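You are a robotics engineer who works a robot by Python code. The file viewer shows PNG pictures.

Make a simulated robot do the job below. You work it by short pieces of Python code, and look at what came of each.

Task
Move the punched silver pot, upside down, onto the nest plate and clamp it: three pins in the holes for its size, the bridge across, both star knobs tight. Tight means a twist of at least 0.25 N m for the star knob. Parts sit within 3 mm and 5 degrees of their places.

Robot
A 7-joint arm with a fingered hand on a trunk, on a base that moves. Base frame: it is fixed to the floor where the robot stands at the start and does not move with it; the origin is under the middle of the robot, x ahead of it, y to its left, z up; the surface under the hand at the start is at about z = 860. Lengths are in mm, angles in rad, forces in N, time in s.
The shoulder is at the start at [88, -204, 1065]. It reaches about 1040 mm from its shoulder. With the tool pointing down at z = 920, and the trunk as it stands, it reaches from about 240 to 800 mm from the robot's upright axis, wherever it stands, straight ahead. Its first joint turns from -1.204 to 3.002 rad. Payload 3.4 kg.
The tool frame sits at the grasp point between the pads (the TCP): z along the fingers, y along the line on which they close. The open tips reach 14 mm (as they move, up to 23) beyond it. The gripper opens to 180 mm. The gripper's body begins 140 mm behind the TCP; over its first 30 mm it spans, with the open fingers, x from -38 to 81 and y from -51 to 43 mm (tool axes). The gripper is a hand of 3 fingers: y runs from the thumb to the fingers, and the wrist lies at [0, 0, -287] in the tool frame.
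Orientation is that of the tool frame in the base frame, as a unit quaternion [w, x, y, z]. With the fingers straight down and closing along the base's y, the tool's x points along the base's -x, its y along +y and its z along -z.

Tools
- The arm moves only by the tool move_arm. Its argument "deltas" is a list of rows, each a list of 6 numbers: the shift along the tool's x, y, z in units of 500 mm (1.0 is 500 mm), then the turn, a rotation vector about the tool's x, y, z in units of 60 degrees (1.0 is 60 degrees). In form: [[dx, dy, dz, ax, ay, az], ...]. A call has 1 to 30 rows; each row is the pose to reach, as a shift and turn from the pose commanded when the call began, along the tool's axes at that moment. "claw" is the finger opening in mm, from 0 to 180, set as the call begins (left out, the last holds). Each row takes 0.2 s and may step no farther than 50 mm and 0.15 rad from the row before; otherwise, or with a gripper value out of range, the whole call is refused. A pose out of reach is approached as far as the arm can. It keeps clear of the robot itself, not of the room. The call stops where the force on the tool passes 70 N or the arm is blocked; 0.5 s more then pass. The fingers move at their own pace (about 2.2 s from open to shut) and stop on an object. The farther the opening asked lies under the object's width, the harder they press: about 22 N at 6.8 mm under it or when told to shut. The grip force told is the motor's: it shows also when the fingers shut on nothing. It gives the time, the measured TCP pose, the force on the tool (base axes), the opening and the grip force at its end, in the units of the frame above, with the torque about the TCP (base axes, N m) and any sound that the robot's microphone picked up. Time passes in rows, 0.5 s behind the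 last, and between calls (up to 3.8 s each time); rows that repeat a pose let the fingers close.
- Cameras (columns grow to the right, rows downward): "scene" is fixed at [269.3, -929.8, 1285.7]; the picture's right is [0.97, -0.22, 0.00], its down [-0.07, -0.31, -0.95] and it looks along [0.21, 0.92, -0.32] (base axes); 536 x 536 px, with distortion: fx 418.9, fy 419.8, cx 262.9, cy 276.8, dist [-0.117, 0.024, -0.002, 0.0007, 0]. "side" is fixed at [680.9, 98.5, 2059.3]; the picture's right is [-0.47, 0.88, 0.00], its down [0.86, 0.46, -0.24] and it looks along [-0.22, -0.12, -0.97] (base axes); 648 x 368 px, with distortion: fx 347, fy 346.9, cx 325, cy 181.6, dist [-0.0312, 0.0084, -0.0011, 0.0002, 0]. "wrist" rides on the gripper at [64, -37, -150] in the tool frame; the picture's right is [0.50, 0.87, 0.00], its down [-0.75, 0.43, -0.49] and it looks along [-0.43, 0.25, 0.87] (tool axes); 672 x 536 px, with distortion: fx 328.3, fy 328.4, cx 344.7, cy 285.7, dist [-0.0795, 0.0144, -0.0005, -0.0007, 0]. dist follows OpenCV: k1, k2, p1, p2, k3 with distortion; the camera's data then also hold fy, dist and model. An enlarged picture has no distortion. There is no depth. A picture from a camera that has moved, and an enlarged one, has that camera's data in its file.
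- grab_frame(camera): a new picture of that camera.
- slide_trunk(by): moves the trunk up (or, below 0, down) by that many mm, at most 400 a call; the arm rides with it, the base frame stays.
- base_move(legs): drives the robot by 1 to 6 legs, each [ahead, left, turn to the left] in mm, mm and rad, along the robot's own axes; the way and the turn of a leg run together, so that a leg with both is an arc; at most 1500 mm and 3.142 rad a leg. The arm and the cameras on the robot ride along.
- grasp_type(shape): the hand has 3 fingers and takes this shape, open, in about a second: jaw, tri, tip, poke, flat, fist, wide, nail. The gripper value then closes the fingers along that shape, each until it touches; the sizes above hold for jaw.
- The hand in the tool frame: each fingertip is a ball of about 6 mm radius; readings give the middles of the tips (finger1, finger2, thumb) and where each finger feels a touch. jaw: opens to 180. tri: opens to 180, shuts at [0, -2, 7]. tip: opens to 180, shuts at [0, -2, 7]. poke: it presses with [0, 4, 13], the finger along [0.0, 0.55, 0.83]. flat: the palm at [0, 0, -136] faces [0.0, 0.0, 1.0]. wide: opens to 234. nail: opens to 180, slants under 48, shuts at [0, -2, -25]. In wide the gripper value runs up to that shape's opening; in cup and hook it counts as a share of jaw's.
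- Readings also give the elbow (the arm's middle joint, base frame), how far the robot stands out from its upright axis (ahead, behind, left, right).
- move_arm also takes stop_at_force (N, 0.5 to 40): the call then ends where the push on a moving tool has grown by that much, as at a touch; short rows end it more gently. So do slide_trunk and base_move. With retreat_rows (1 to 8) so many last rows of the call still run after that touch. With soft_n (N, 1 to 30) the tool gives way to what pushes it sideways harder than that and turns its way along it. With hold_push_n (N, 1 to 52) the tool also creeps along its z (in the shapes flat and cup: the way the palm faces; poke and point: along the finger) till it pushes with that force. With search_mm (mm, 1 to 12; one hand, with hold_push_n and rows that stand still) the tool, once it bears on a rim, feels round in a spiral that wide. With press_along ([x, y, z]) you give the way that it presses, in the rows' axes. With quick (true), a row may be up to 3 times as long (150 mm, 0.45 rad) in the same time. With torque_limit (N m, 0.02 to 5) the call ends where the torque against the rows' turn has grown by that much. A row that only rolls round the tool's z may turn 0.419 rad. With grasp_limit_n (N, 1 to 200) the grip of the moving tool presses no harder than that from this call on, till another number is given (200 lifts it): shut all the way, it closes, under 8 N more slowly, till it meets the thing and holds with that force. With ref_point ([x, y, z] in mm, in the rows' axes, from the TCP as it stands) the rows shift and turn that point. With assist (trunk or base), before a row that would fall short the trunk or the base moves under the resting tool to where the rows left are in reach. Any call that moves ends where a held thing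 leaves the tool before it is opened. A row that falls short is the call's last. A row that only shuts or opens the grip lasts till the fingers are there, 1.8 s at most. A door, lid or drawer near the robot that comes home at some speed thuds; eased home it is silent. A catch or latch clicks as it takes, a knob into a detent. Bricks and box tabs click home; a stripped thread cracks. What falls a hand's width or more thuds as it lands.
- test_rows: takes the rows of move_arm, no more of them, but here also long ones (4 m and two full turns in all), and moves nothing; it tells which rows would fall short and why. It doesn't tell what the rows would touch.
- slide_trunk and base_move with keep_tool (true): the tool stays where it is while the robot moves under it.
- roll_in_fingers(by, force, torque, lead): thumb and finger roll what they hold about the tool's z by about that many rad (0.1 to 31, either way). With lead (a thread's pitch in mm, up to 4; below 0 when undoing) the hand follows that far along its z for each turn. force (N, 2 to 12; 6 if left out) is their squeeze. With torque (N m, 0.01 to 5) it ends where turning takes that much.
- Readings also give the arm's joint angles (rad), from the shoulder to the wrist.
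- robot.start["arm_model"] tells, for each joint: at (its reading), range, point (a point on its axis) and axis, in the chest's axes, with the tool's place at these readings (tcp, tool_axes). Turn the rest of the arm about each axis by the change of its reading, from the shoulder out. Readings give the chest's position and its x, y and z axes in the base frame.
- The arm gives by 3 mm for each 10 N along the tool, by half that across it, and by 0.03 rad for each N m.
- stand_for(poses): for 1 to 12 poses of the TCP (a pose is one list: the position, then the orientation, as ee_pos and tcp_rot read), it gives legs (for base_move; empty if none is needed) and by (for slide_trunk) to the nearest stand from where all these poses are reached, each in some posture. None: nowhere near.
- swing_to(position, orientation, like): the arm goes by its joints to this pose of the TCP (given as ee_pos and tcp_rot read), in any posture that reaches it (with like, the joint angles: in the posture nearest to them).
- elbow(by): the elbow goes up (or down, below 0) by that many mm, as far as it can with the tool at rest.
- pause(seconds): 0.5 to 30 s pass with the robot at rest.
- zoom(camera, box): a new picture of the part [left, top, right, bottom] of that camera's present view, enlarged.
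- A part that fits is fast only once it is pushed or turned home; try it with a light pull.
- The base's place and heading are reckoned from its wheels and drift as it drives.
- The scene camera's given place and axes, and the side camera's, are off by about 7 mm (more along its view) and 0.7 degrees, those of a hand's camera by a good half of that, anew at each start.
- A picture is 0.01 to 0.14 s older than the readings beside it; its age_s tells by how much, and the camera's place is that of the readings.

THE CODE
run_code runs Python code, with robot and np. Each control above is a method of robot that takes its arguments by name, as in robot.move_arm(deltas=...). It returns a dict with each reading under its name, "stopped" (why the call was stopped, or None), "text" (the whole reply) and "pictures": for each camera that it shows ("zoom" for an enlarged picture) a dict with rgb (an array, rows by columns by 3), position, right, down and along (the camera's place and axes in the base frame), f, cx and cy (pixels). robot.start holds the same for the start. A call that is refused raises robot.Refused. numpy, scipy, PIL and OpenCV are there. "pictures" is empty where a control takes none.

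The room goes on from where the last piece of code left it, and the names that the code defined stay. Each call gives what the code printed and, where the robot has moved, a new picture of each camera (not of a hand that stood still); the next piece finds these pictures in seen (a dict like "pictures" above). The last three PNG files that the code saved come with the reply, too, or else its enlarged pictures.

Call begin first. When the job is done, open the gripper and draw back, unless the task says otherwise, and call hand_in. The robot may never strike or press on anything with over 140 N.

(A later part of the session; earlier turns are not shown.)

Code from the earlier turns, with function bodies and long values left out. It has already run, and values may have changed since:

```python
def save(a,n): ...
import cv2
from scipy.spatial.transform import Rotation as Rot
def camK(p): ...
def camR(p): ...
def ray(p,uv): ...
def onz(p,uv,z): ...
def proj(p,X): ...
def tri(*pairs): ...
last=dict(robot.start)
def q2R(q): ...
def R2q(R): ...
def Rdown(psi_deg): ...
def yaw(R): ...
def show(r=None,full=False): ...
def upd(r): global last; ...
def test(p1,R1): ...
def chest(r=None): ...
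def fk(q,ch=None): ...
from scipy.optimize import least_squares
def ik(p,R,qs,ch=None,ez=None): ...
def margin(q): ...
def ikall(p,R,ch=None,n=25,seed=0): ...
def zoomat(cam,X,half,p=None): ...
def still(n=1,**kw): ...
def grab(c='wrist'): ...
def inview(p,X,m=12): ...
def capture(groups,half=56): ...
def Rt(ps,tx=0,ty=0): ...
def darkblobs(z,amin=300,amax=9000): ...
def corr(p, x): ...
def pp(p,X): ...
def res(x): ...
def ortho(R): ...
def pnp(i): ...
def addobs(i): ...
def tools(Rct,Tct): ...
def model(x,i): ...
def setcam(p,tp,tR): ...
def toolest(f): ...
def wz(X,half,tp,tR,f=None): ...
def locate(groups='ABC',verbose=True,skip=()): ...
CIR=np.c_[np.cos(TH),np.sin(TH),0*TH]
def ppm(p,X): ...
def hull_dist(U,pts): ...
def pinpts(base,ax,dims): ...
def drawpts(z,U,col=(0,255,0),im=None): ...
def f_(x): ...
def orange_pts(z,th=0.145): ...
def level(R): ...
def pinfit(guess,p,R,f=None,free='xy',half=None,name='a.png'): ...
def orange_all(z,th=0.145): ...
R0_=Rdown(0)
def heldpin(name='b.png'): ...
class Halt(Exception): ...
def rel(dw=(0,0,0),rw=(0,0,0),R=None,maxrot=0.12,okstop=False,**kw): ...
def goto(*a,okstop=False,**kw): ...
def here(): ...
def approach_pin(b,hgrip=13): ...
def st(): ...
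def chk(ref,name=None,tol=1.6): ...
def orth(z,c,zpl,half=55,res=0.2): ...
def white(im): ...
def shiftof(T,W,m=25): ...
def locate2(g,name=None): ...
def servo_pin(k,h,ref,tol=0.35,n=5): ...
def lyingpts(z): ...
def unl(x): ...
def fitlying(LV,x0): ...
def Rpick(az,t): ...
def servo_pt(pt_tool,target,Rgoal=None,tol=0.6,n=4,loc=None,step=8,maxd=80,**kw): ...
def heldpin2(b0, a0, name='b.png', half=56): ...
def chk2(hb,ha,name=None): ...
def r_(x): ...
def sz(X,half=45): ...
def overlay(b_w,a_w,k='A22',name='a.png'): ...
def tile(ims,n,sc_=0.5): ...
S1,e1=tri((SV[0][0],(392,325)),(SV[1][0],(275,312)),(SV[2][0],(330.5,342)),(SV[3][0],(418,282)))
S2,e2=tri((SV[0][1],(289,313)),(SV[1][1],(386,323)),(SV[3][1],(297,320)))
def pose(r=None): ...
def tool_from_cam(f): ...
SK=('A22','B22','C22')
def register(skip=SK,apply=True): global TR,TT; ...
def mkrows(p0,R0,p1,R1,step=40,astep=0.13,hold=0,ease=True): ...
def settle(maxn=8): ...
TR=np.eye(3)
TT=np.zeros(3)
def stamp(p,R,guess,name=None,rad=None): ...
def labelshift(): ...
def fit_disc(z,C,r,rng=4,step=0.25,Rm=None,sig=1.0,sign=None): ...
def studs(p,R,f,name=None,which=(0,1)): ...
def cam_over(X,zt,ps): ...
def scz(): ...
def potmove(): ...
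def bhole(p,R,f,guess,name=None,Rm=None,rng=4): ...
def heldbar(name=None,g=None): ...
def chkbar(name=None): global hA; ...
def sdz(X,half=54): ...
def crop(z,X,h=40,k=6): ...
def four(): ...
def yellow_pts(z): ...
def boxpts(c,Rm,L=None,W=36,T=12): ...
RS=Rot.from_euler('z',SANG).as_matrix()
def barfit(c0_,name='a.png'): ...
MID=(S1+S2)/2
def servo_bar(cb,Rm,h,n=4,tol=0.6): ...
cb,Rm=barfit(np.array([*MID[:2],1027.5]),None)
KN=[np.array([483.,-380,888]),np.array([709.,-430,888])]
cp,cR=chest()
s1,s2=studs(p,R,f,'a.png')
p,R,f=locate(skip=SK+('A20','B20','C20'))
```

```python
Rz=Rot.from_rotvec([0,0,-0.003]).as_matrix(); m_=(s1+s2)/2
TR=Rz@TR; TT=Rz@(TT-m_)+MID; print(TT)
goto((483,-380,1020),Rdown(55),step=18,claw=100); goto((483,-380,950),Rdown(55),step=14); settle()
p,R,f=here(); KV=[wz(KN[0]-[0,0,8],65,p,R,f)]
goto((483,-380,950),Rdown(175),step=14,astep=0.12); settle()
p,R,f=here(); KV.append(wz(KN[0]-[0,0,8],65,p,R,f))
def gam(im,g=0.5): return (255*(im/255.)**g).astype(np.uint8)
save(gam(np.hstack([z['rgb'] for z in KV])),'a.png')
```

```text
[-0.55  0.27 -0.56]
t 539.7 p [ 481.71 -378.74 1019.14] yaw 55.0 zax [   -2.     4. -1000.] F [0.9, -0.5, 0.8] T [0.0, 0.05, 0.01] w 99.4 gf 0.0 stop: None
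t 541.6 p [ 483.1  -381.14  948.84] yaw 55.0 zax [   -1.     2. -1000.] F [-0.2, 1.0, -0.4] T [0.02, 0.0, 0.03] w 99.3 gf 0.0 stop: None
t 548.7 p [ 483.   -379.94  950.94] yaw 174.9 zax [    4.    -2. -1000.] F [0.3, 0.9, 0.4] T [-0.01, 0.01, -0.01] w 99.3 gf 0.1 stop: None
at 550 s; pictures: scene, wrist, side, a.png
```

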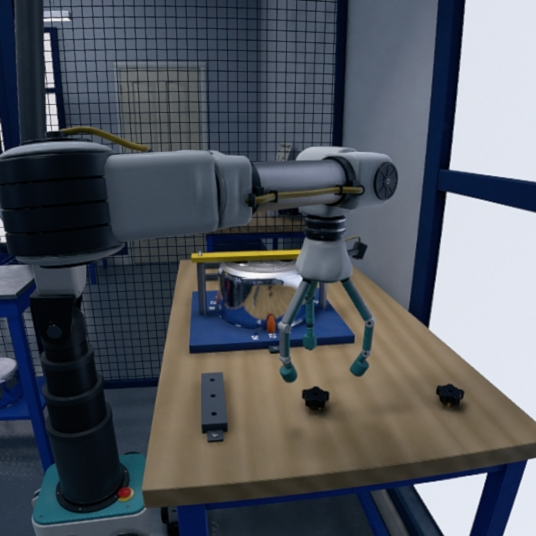

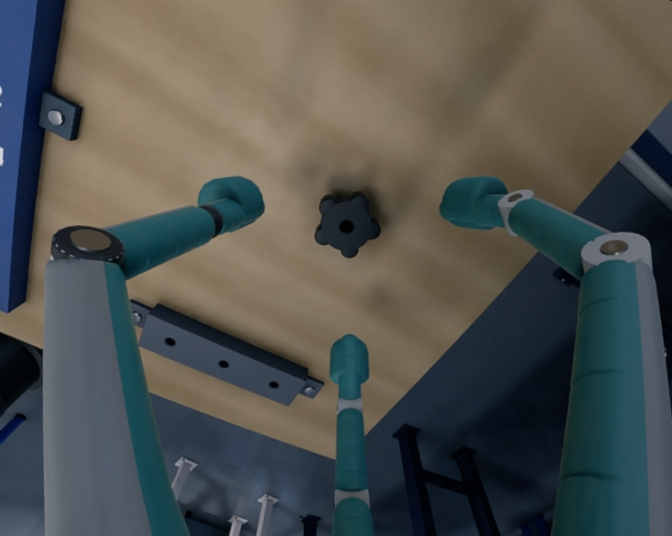

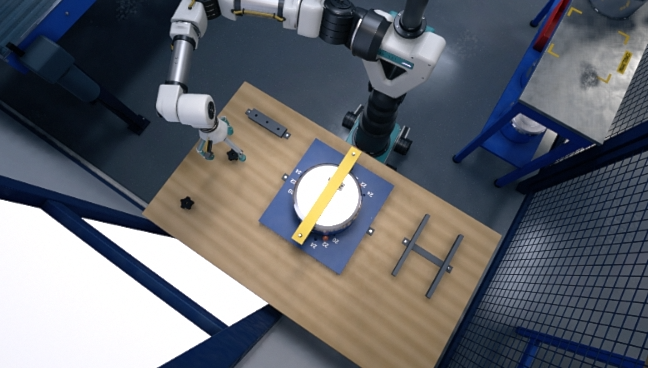

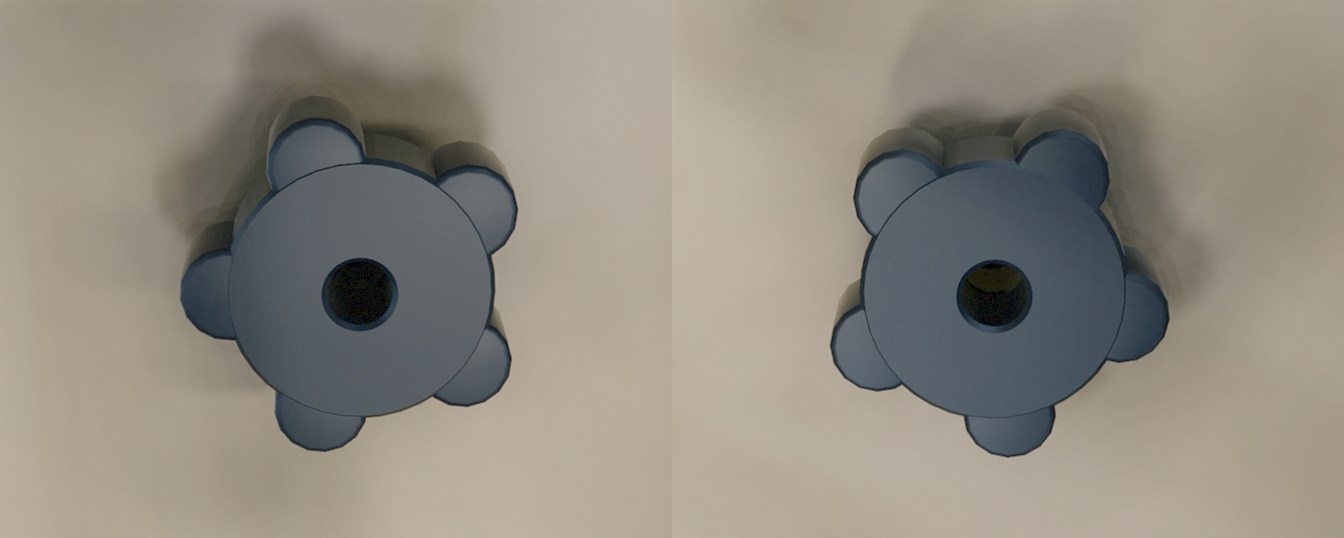

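```python
kc,e_=tri((KV[0],(360,294)),(KV[1],(322.5,296.5))); print(kc,e_)
zt=kc[2]
def rad(z,uv): d=onz(z,uv,zt)-kc; return round(float(np.hypot(*d[:2])),2),round(float(np.degrees(np.arctan2(d[1],d[0]))),1)
print('core',[rad(KV[0],u) for u in [(229,290),(494,290),(360,417)]],'bore',[rad(KV[0],u) for u in [(322,294),(398,294),(327,294)]])
print('lobe centres',[rad(KV[0],u) for u in [(315,163),(472,211),(467,362),(321,408),(227,292)]],'tips',[rad(KV[0],u) for u in [(181,292),(309,450)]])
zk=sz(KN[0]); print(ppm(zk,np.array([kc,kc-[0,0,14],kc-[0,0,28]])),ppm(zk,np.array([kc+[0,-12,-28]]))); save(gam(zk['rgb']),'a.png')
```

```text
[ 480.39 -378.83  885.64] [0.5, 0.5]
core [(16.8, -5.8), (18.1, 176.2), (17.82, 87.5)] bore [(4.56, -1.5), (5.47, 172.6), (3.9, -1.0)]
lobe centres [(17.91, -76.9), (18.28, -148.3), (17.91, 142.1), (17.12, 69.5), (17.06, -4.8)] tips [(23.12, -4.8), (23.6, 69.8)]
[[254.36 268.89]
 [252.5  310.49]
 [250.66 351.57]] [[264.68 376.37]]
at 550 s; pictures: a.png
```

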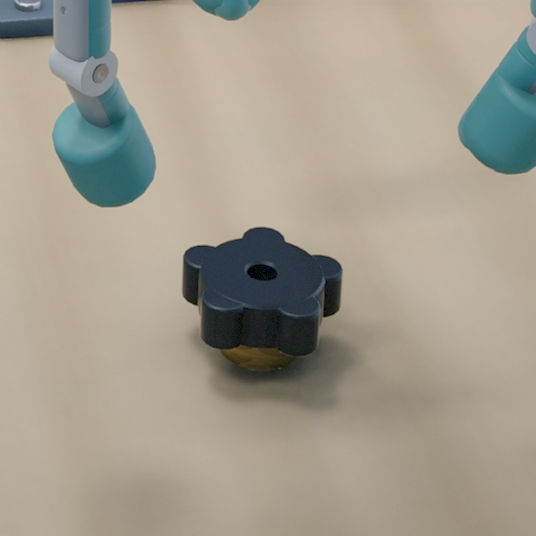

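```python
KZ=886.0
def knobfit(p,R,f,guess,name=None,Rm=None,rng=4,lobes=True):
    guess=np.array(guess,float); Rm=np.eye(3) if Rm is None else Rm
    fc=setcam(f,p,R); d=camR(fc)[2]@(guess-fc['position']); z=wz(guess,max(56,328*36/d),p,R,f)
    z['rgb']=gam(z['rgb'])
    c,s_=fit_disc(z,guess,4.95,rng=rng,Rm=Rm,sign=-1,sig=1.3)
    g=cv2.GaussianBlur(z['rgb'].astype(np.float32),(0,0),1.0); a_=np.radians(np.linspace(-75,75,21))
    def arcs(ph,r):
        return np.vstack([np.c_[17.6*np.cos(t)+r*np.cos(t+a_),17.6*np.sin(t)+r*np.sin(t+a_),0*a_-0.5] for t in np.radians(ph+72*np.arange(5))])@Rm.T+c
    def samp(X): U=ppm(z,X).astype(np.float32); return cv2.remap(g,U[None,:,0],U[None,:,1],cv2.INTER_LINEAR)[0]
    phs=np.arange(0,72,0.5); sc_=[np.mean(np.sqrt(1+np.abs(samp(arcs(ph,5.0))-samp(arcs(ph,6.6))).sum(1))) for ph in phs]; ph=phs[int(np.argmax(sc_))]
    if name: save(drawpts(z,np.vstack([ppm(z,CIR@Rm.T*4.95+c)[::3],ppm(z,CIR@Rm.T*17.4+c)[::2],ppm(z,arcs(ph,5.9))])),name)
    print(' knob',c,'score %.1f'%s_,'lobe phase',ph)
    return c,ph
KOFF=np.array([3.3,-1.9,0])
p,R,f=here(); kc,ph=knobfit(p,R,f,[480.4,-378.8,KZ],'a.png')
ps=ph+72*2-30; print(ps); Rk=Rdown(ps); P=kc-Rk@KOFF
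goto((P[0],P[1],912),Rk,step=10,astep=0.1,claw=66); settle()
for zt_ in (886.5,886.5):
    p,R,f=here(); kc,ph=knobfit(p,R,f,kc,'b.png'); P=kc-Rk@KOFF
    rel([P[0]-p[0],P[1]-p[1],zt_-p[2]],level(R),R,step=5,hold=3,stop_at_force=3)
p,R,f=here(); kc,ph=knobfit(p,R,f,kc,'b.png'); print(R.T@(kc-p))
save(sz(kc)['rgb'],'c.png')
```

```text
knob [ 480.98 -378.98  886.  ] score 10.4 lobe phase 69.0
183.0
t 551.8 p [ 478.6  -381.94  911.14] yaw -177.4 zax [    2.     4. -1000.] F [0.5, 0.0, 0.4] T [0.0, -0.01, -0.02] w 65.3 gf 0.0 stop: None
 knob [ 481.77 -378.39  886.  ] score 8.4 lobe phase 71.0
t 554.8 p [ 478.7  -381.14  887.24] yaw -176.9 zax [   -2.    -4. -1000.] F [-0.5, -0.4, -0.4] T [-0.05, 0.01, 0.03] w 65.3 gf 0.0 stop: None
 knob [ 481.45 -378.01  886.  ] score 7.9 lobe phase 69.5
t 555.7 p [ 478.   -381.04  885.94] yaw -176.9 zax [   -2.    -4. -1000.] F [-0.4, -0.1, -0.3] T [-0.01, 0.0, 0.03] w 65.3 gf 0.0 stop: None
 knob [ 481.08 -378.15  886.  ] score 7.8 lobe phase 69.5
[ 3.54 -1.96  0.42]
at 556 s; pictures: scene, wrist, side, a.png, b.png, c.png
```

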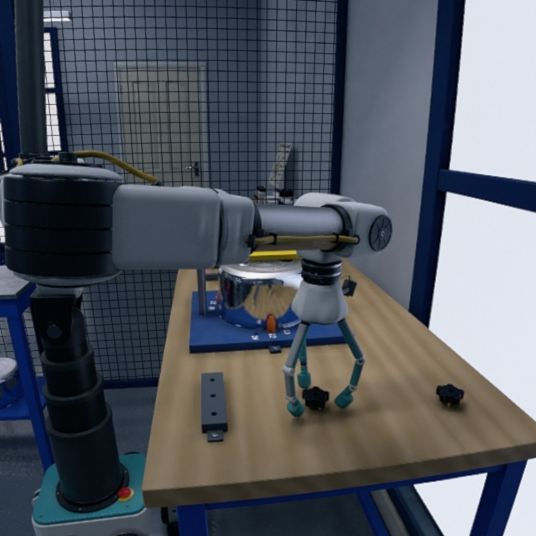

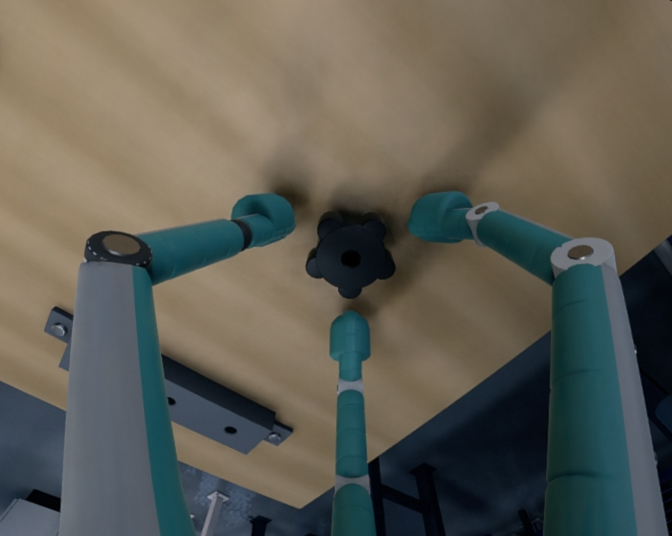

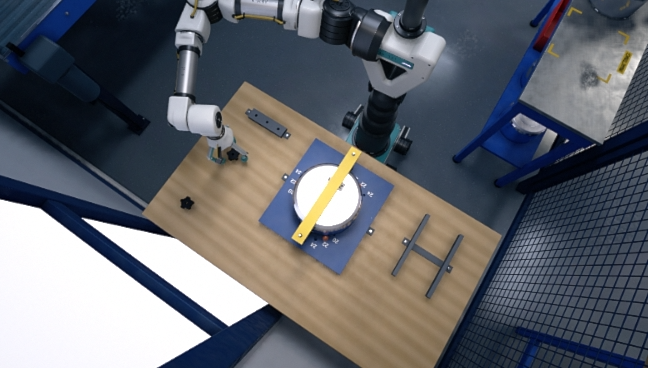

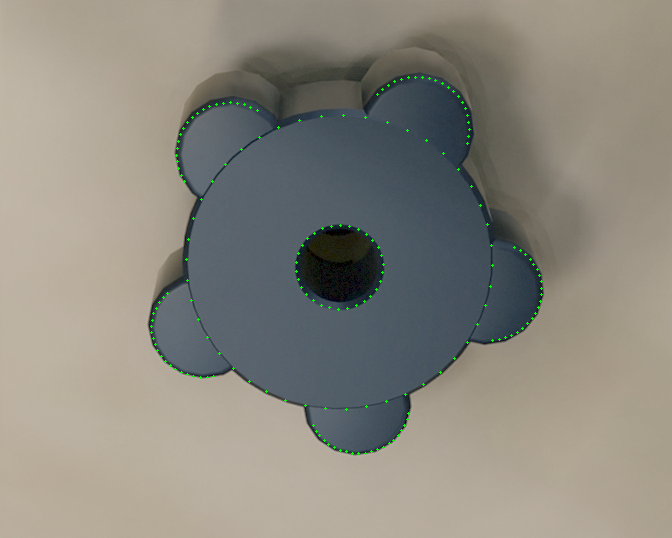

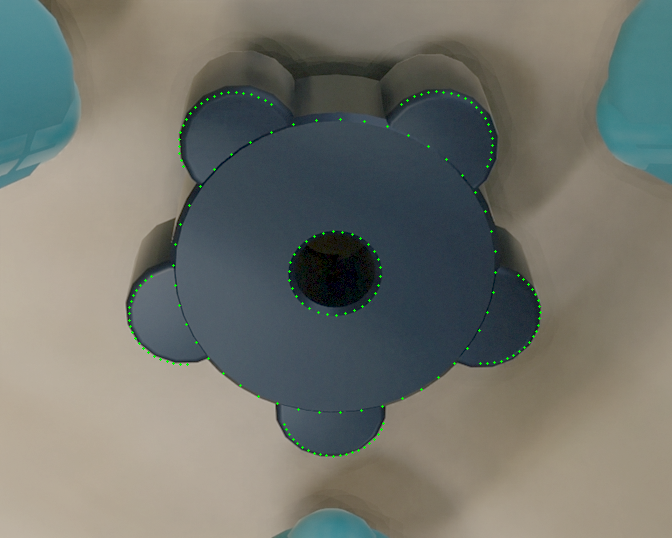

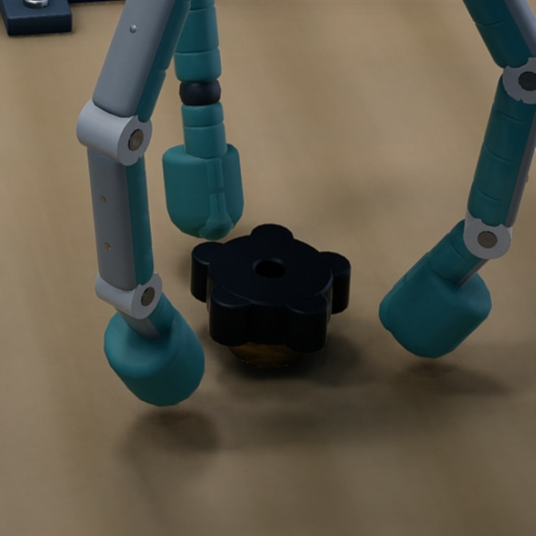

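```python
def heldknob(g,name=None):
    c,ph=knobfit(np.zeros(3),R0_,grab(),R0_@g,name); return R0_.T@c,ph
rel([0,0,-0.7],hold=1,verbose=False)
still(2,claw=50); still(7,claw=0,grasp_limit_n=7); show(); st()
hk,ph=heldknob(np.array([3.5,-2,-0.2]))
rel([0,0,6],step=1.5,hold=3); st(); hk,ph=heldknob(hk,'a.png')
upd(robot.pause(seconds=2)); st(); hk,ph=heldknob(hk,'a.png')
save(sz(kc)['rgb'],'c.png')
```

```text
t 559.7 p [ 478.1  -381.04  885.84] yaw -176.9 zax [   -2.    -4. -1000.] F [0.2, 0.5, -0.2] T [0.01, 0.04, 0.02] w 36.7 gf 4.6 stop: None
36.7 4.6 [[20.3, 11.6, 7.6], [-21.2, 11.8, 7.1], [-0.3, -23.7, 7.9]] [[17.1, 9.3, 7.1], [-17.9, 9.8, 7.1], [0.8, -19.4, 7.5]]
 knob [-3.97 -1.54  0.2 ] score 8.0 lobe phase 31.0
t 561.2 p [ 478.1  -380.14  892.14] yaw -176.9 zax [   -2.    -4. -1000.] F [-0.2, -0.5, -0.6] T [0.01, 0.0, -0.02] w 36.6 gf 4.7 stop: None
36.6 4.7 [[21.4, 11.4, 7.1], [-21.2, 11.8, 7.1], [-0.3, -23.7, 7.9]] [[16.8, 9.5, 6.8], [-17.1, 10.2, 7.3], [0.3, -20.2, 7.2]]
 knob [-4.38 -1.72  0.2 ] score 7.7 lobe phase 32.0
36.5 5.4 [[19.6, 12.2, 7.2], [-21.2, 11.8, 7.1], [-0.3, -23.7, 7.9]] [[17.7, 9.0, 6.9], [-18.7, 10.3, 6.7], [1.8, -20.4, 7.1]]
 knob [-4.33 -1.76  0.2 ] score 7.6 lobe phase 31.5
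at 563 s; pictures: scene, wrist, side, a.png, c.png
```

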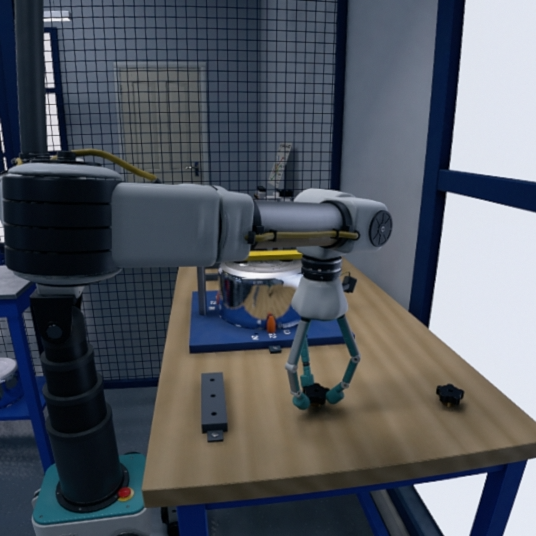

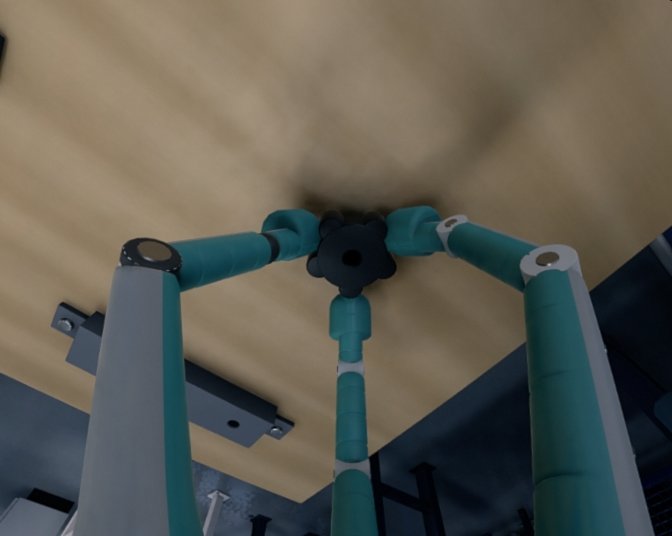

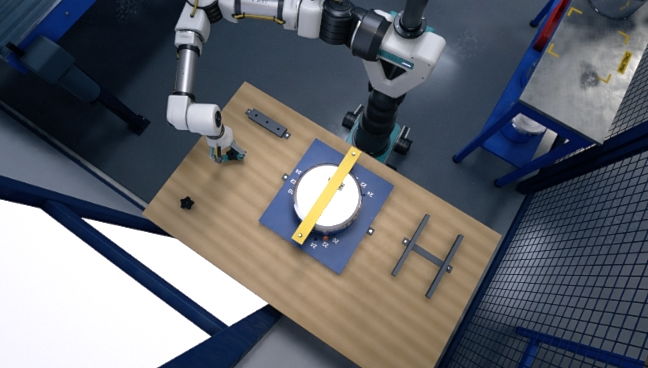

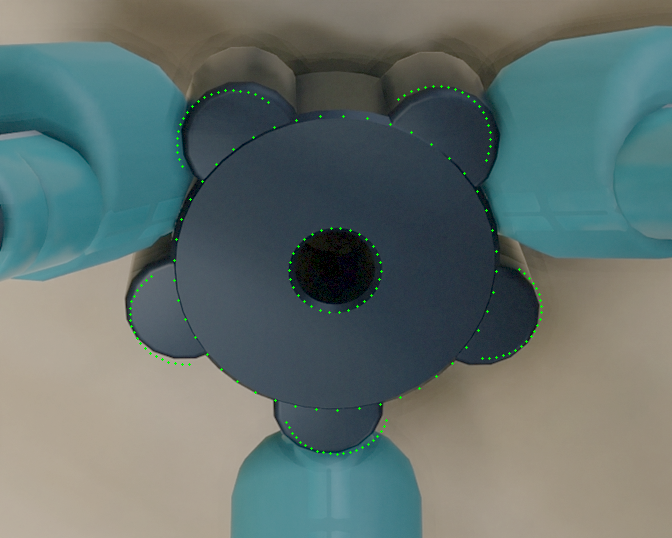

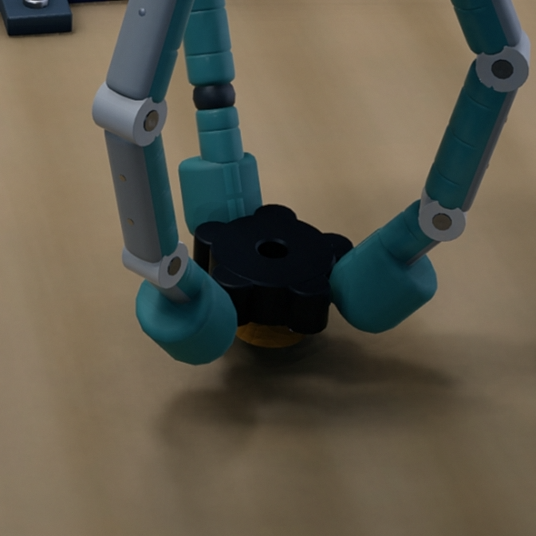

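```python
def chkk(name=None):
    global hk
    h,ph=heldknob(hk,name)
    if np.linalg.norm(h-hk)>2 or last['gripper_width']<30: raise Halt('knob moved')
    hk=h
still(3,claw=0,grasp_limit_n=9); st(); chkk()
goto((520,-300,960),Rdown(205),step=14,astep=0.1); chkk()
goto((600,-130,1090),Rdown(245),step=16,astep=0.1); chkk(); st()
Rk=Rdown(280); P=S2+[0,-35,26+12]-Rk@hk
goto(P,Rk,step=14,astep=0.1); settle(); chkk('a.png'); st(); print(last['joint angles'])
p,R,f=here(); z=wz(S2,110,p,R,f); save(drawpts(z,ppm(z,CIR*2.85+S2)[::3]),'b.png')
save(sz(S2+[0,0,15])['rgb'],'c.png')
```

```text
36.5 5.9 [[19.6, 12.2, 7.2], [-21.2, 11.8, 7.1], [-0.3, -23.7, 7.9]] [[17.8, 8.7, 7.0], [-16.4, 8.8, 6.8], [1.3, -19.9, 7.2]]
 knob [-4.37 -1.87  0.2 ] score 7.5 lobe phase 31.5
t 566.9 p [ 519.56 -301.06  960.74] yaw -155.2 zax [    1.     6. -1000.] F [-0.3, -0.2, -0.4] T [0.01, 0.0, -0.01] w 36.5 gf 6.6 stop: None
 knob [-4.56 -1.94  0.2 ] score 5.1 lobe phase 29.0
t 572.1 p [ 599.27 -128.31 1088.04] yaw -114.9 zax [   -6.    -6. -1000.] F [-0.2, -0.2, -0.7] T [0.02, 0.0, 0.0] w 37.4 gf 7.0 stop: None
 knob [-4.37 -2.22  0.2 ] score 4.9 lobe phase 27.5
37.4 7.0 [[20.3, 11.0, 7.5], [-20.6, 11.6, 6.6], [-0.3, -23.7, 7.9]] [[17.1, 8.0, 6.7], [-18.0, 9.0, 6.3], [0.6, -20.3, 7.1]]
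t 574.5 p [ 634.52  -50.54 1076.94] yaw -80.0 zax [    4.     2. -1000.] F [-0.4, -1.1, -0.5] T [0.01, -0.02, 0.02] w 36.8 gf 6.1 stop: None
 knob [-4.24 -2.08  0.2 ] score 6.8 lobe phase 27.0
37.2 6.2 [[20.0, 11.8, 7.2], [-21.4, 11.5, 6.8], [-0.3, -23.7, 7.9]] [[17.6, 8.8, 7.7], [-18.3, 9.3, 6.7], [1.1, -20.5, 6.7]]
[1.979, 0.382, -1.721, 1.117, -1.285, 1.684, -2.59]
at 576 s; pictures: scene, wrist, side, a.png, b.png, c.png
```

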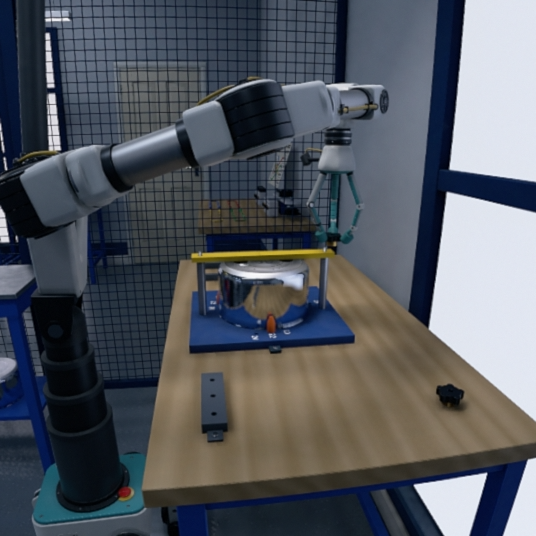

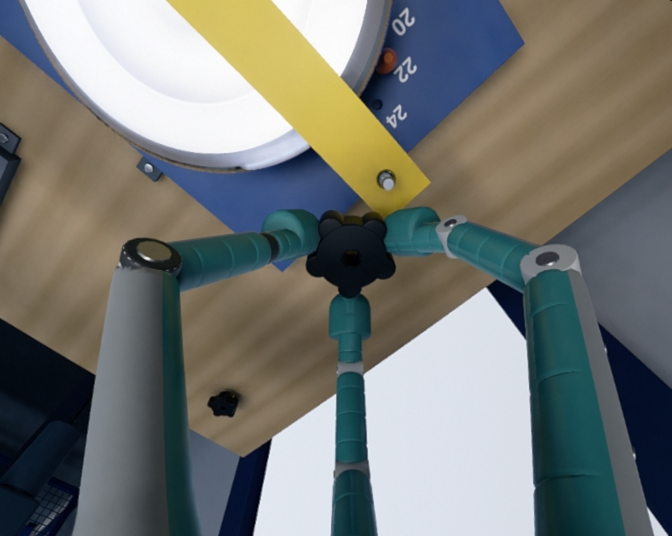

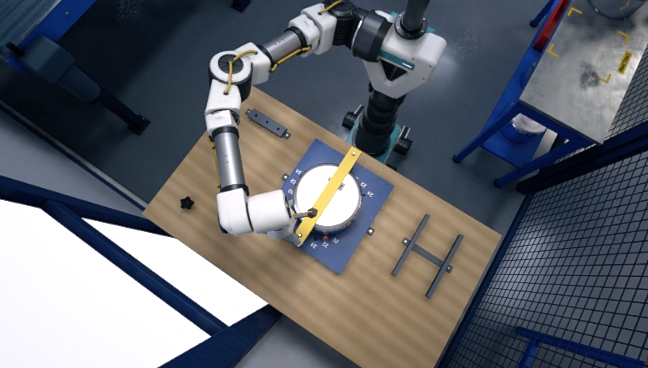

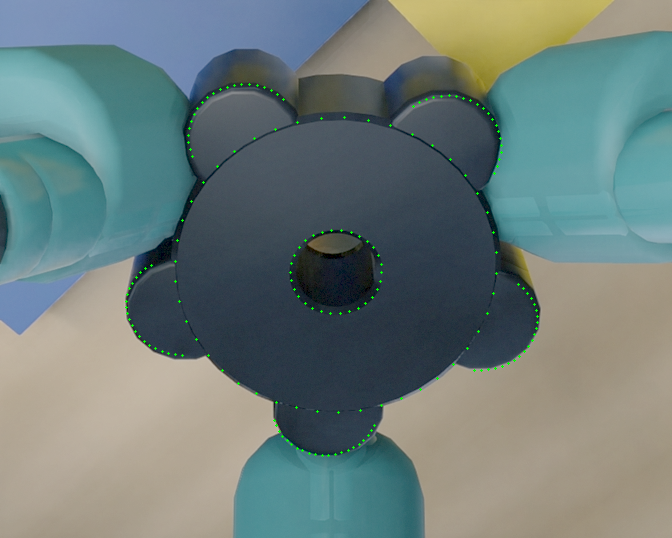

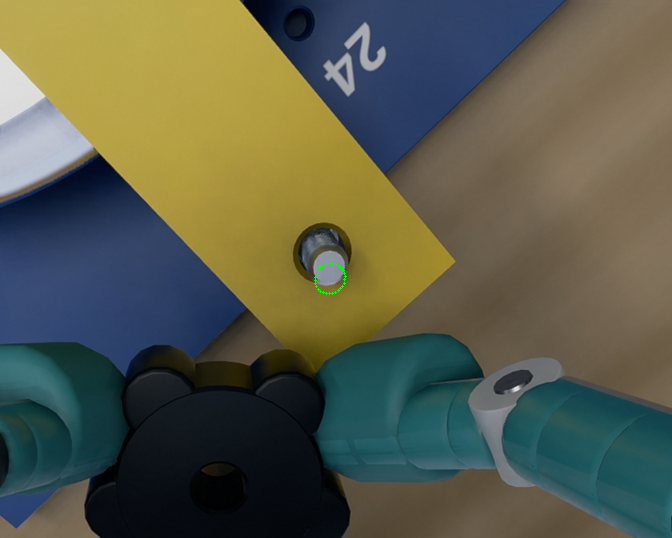

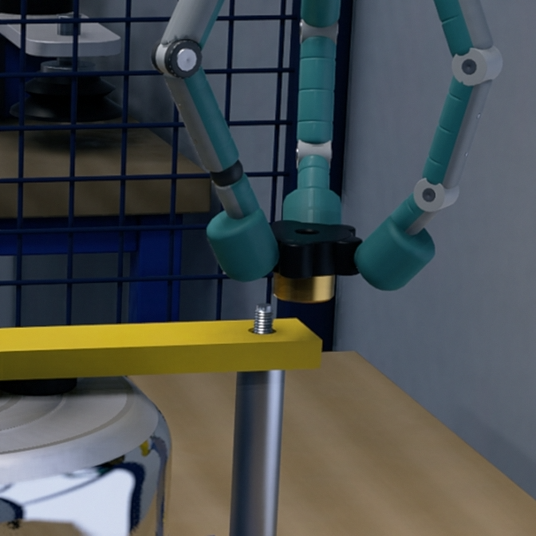

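```python
UX,UY=RS[:,0],RS[:,1]
def bar_lat(p,R,f,Sx,sgn,name=None):
    # lateral place of the bar's centre line near stud Sx, as seen by the wrist camera
    X=Sx+[0,0,-11]-sgn*UX*35; z=wz(X,90,p,R,f); c=yellow_pts(z)
    Pw=np.array([onz(z,u,1027.8) for u in c]); k=np.abs((Pw-X)@UX)<32; c=c[k]
    def r(x): return np.r_[hull_dist(ppm(z,boxpts(np.array([*MID[:2],1027.8])+UY*x[0]+[0,0,0],RS,400)),c)-x[1],x[1]/0.3]
    x=np.zeros(2)+1e-3
    for fs in (10,1.0): x=least_squares(r,x,loss='cauchy',f_scale=fs,jac='3-point').x
    if name:
        im=drawpts(z,c); U=ppm(z,boxpts(np.array([*MID[:2],1027.8])+UY*x[0],RS,400)); cv2.polylines(im,[cv2.convexHull(U.astype(np.float32)).round().astype(np.int32)],True,(255,0,0),1); save(im,name)
    print(' bar lat %.2f bias %.2f med %.2f n %d'%(x[0],x[1],np.median(np.abs(r(x))),len(c))); return x[0]
s2=studs(p,R,f,which=(1,))[0]; bl=bar_lat(p,R,f,S2,1,'a.png'); DL=(s2-S2)@UY-bl; print('stud - bar',DL)
e=s2+[0,0,26+4]-(p+R@hk); rel(e,level(R),R,step=9); settle(); chkk()
p,R,f=here(); bl=bar_lat(p,R,f,S2,1,'b.png'); kn=p+R@hk; print('knob',kn,'lateral err',(kn-S2)@UY-(bl+DL),'along (readings)',(kn-s2)@UX)
def knob_overlay(i,kn,name):
    z=four()[2+i]; Sx=(S1,S2)[i]; k=4; im,(x0,y0)=crop({**z,'rgb':gam(z['rgb'],0.7)},Sx+[0,0,8],75,k)
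    U=np.vstack([ppm(z,CIR*12+[Sx[0],Sx[1],kn[2]-26])[::3],ppm(z,CIR*4.95+[Sx[0],Sx[1],kn[2]])[::6]])
    save(drawpts(z,(U-[x0,y0]+0.5)*k-0.5,im=im),name)
knob_overlay(1,kn,'c.png')
```

```text
stud 2 [-1.67  1.48  0.  ] score 11.4
 bar lat 1.53 bias -1.54 med 0.57 n 296
stud - bar -0.20945112164080526
t 577.7 p [ 632.14  -15.64 1069.54] yaw -80.0 zax [    5.     3. -1000.] F [-0.5, -0.4, -0.1] T [0.0, -0.04, -0.01] w 36.8 gf 6.3 stop: None
 knob [-4.53 -2.28  0.2 ] score 6.0 lobe phase 29.0
 bar lat 0.92 bias -1.53 med 7.25 n 347
knob [ 629.46  -10.51 1069.34] lateral err 0.4040386512086327 along (readings) 0.366677038205262
at 579 s; pictures: scene, wrist, side, a.png, b.png, c.png
```

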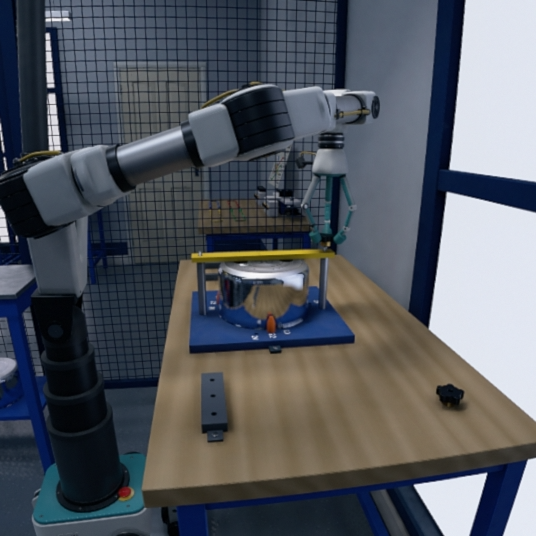

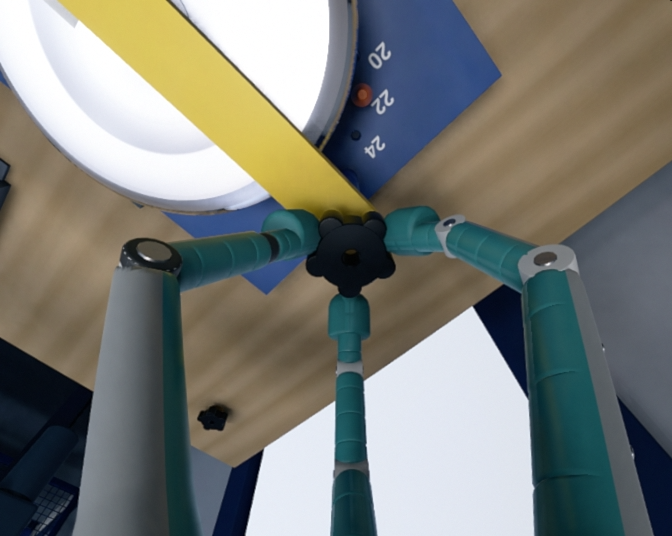

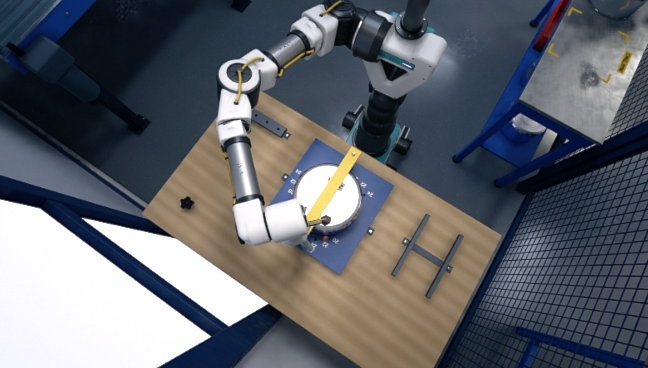

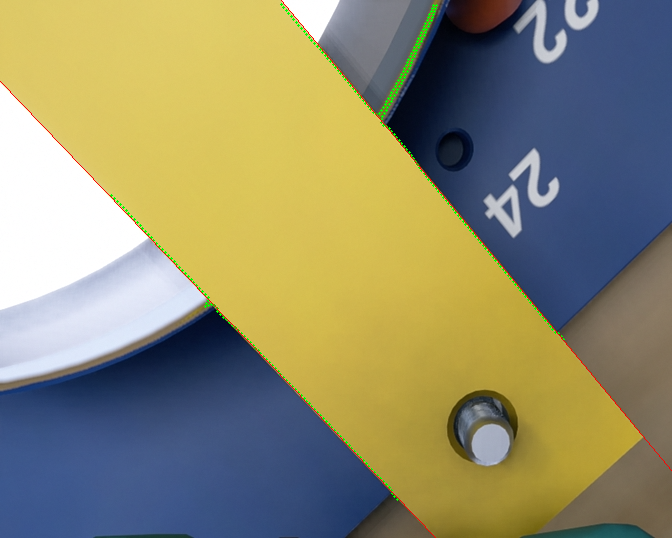

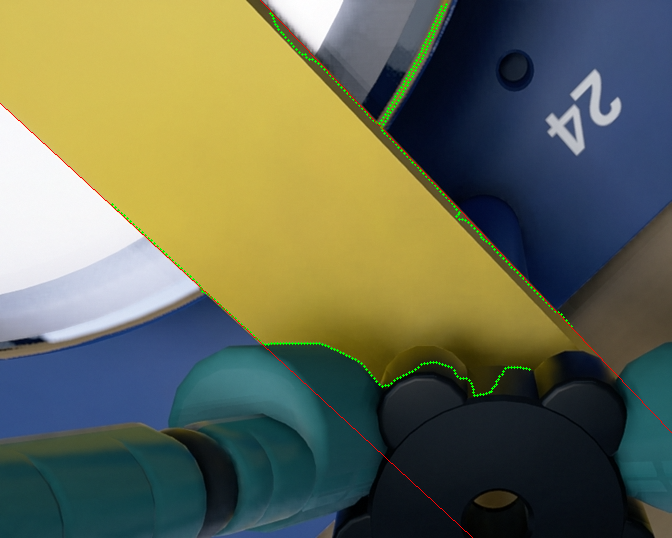

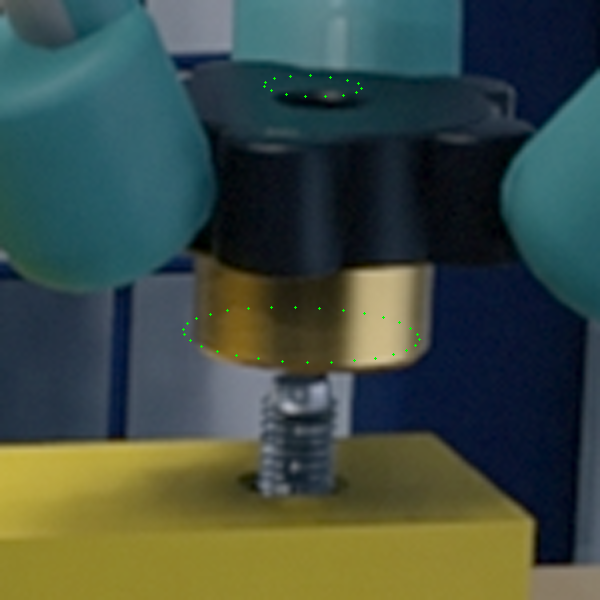

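```python
hk[2]+=0.6
rel([-1.1,0,0],R=R,hold=3); p,R,f=here(); kn=p+R@hk; knob_overlay(1,kn,'a.png')
rel([0,0,-10],R=R,step=1.0,hold=0,stop_at_force=2.5,okstop=True)
upd(robot.pause(seconds=0.6)); print(last['text'])
chkk(); p,R,f=here(); kn=p+R@hk; print(kn, 'hub bottom - stud top',kn[2]-26-S2[2]); knob_overlay(1,kn,'b.png')
```

```text
t 579.7 p [ 631.04  -15.64 1068.74] yaw -80.0 zax [    3.    -5. -1000.] F [-0.3, 0.1, -0.2] T [0.03, 0.05, 0.02] w 36.3 gf 6.7 stop: None
t 582.5 p [ 630.74  -14.33 1059.24] yaw -80.0 zax [    3.    -5. -1000.] F [1.4, 0.9, -1.8] T [0.02, -0.03, -0.02] w 35.9 gf 6.2 stop: stopped in row 10: the force on the tool changed by as much as was asked; the commanded pose now lies on the row's line, as far along as the tool got
clock: 583.1
ee_pos: [631.3, -14.3, 1059.7]
tcp_rot: [0.003, 0.642, 0.766, -0.001]
wrist_force: [2.3, 1.4, -1.3]
mean force: [1.79, 1.77, -1.82]
torque: [0.02, -0.02, 0.03]
gripper_width: 36.0
gripper_force: 8.8
shape: jaw
fingertips: [[20.2, 11.9, 7.4], [-19.9, 11.8, 6.9], [0.0, -23.9, 7.5]]
touch: [[18.4, 9.0, 7.4], [-17.5, 9.3, 7.4], [0.9, -19.3, 6.6]]
joint angles: [1.951, 0.318, -1.717, 1.105, -1.295, 1.663, -2.543]
elbow: [399.9, -282.3, 1307.7]
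trunk travel left (down, up): [-305.0, 237.0]
robot x, y, heading: [-0.6, 11.2, -0.001]
stands out: [728.0, 275.0, 265.0, 373.0]
chest position: [26.9, 5.7, 1199.0]
chest axes: [[0.9974, -0.0012, -0.0721], [0.0014, 1.0, 0.0023], [0.0721, -0.0024, 0.9974]]
 knob [-4.54 -1.44 -0.4 ] score 6.4 lobe phase 27.5
[ 629.23  -10.56 1059.61] hub bottom - stud top -5.009479129059855
at 583 s; pictures: scene, wrist, side, a.png, b.png
```

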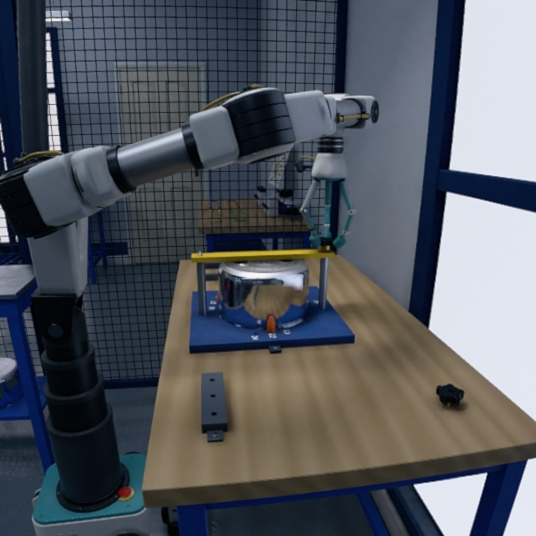

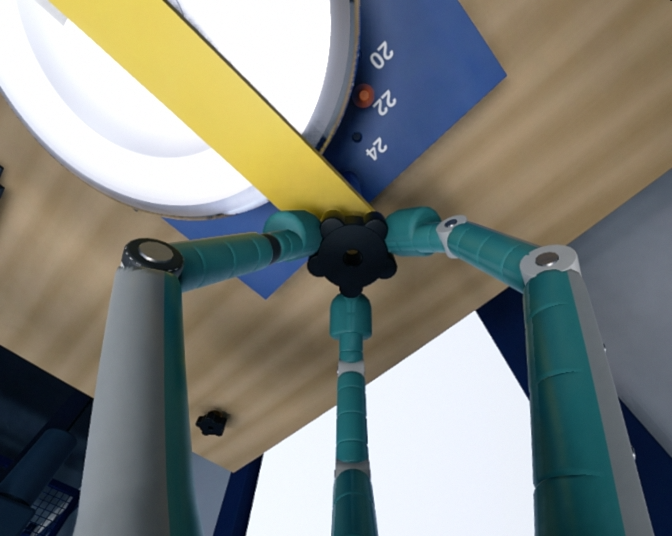

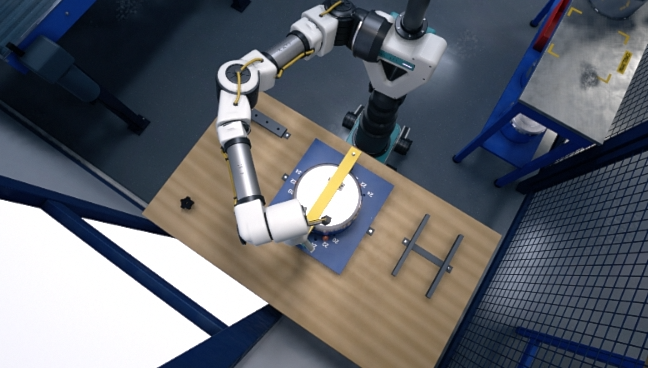

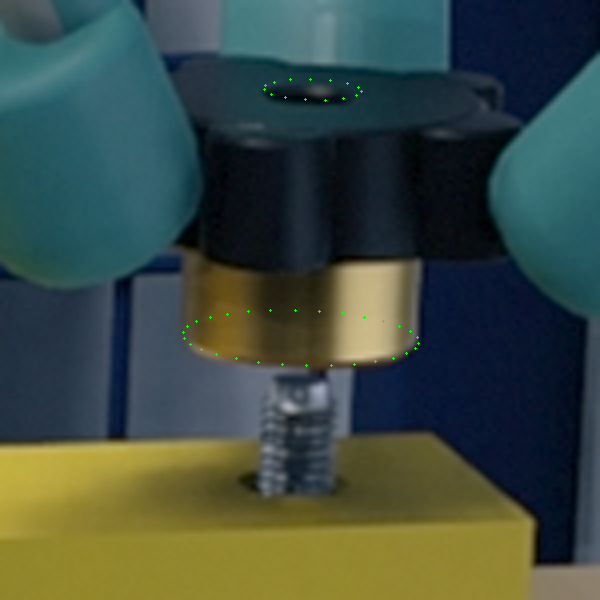

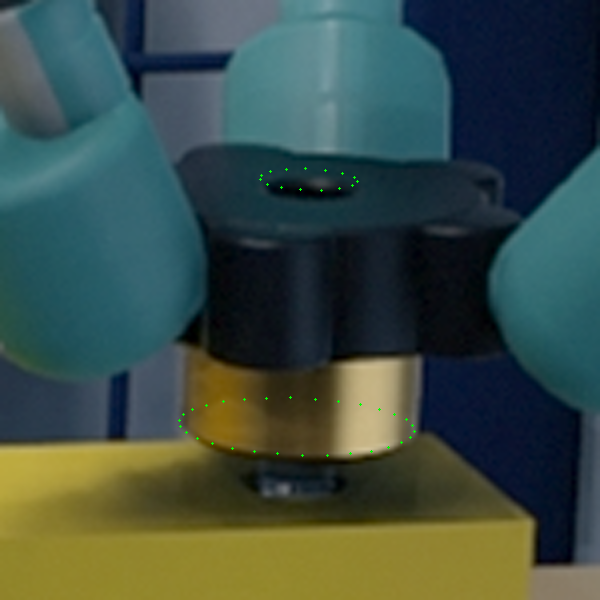

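```python
PITCH=1.25
def turn(deg,ref,dz=None,stepdeg=8,hold=2,**kw):
    n=int(np.ceil(abs(deg)/stepdeg)); dz=PITCH*deg/360 if dz is None else dz
    rows=[[0,0,dz*(i+1)/n/500,0,0,deg*(i+1)/n/60] for i in range(n)]; rows+=[rows[-1]]*min(hold,30-n)
    r=upd(robot.move_arm(deltas=[[float(x) for x in r_] for r_ in rows],ref_point=[float(x) for x in ref],**kw))
    extra=[l for l in r['text'].split('\n') if 'sound' in l.lower() or 'heard' in l.lower()]
    show(); print('   mean',last.get('mean force'),'q7',last['joint angles'][6],extra); return r
rel([0.5,0.5,-0.3],hold=3); print(last.get('mean force'))
for i in range(3):
    r=turn(72,hk,torque_limit=0.15,hold=3); st()
    if r['stopped'] or np.linalg.norm(last['wrist_force'])>10: break
chkk('a.png'); p,R,f=here(); kn=p+R@hk; print(kn); knob_overlay(1,kn,'b.png')
```

```text
t 584.1 p [ 630.74  -14.53 1059.14] yaw -80.0 zax [    3.    -5. -1000.] F [1.3, 1.6, -1.9] T [0.01, -0.02, 0.01] w 35.6 gf 8.9 stop: None
[1.39, 1.3, -1.55]
t 586.6 p [ 625.14  -14.43 1058.04] yaw -152.0 zax [    1.    -6. -1000.] F [2.1, -1.0, -2.0] T [-0.04, 0.01, -0.01] w 35.5 gf 9.1 stop: None
   mean [2.23, -1.79, -1.55] q7 -1.278 []
35.5 9.1 [[21.3, 11.1, 7.4], [-19.4, 13.1, 7.2], [0.4, -22.3, 7.5]] [[17.9, 9.9, 7.0], [-15.9, 11.3, 7.5], [0.7, -18.8, 6.9]]
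t 589.1 p [ 625.84  -10.13 1058.94] yaw 136.2 zax [   -0.    -6. -1000.] F [1.9, -3.9, -2.3] T [-0.05, 0.02, 0.04] w 36.4 gf 9.0 stop: None
   mean [0.94, -2.87, -1.35] q7 -0.035 []
36.4 9.0 [[21.3, 11.1, 7.4], [-19.7, 11.6, 7.1], [0.1, -22.4, 5.3]] [[17.8, 9.9, 7.0], [-16.0, 10.9, 7.7], [1.3, -19.2, 5.9]]
t 591.6 p [ 630.44   -6.93 1058.34] yaw 64.0 zax [    0.    -4. -1000.] F [-0.3, -0.8, -2.4] T [0.03, 0.01, 0.04] w 36.6 gf 9.0 stop: None
   mean [0.3, -1.5, -2.28] q7 1.178 []
36.6 9.0 [[21.3, 11.1, 7.4], [-19.7, 11.6, 7.1], [0.4, -22.4, 6.0]] [[17.4, 9.2, 7.2], [-15.7, 9.8, 6.8], [0.4, -18.6, 5.5]]
 knob [-5.5  -1.73 -0.4 ] score 7.2 lobe phase 30.0
[ 628.89  -12.5  1058.15]
at 592 s; pictures: scene, wrist, side, a.png, b.png
```

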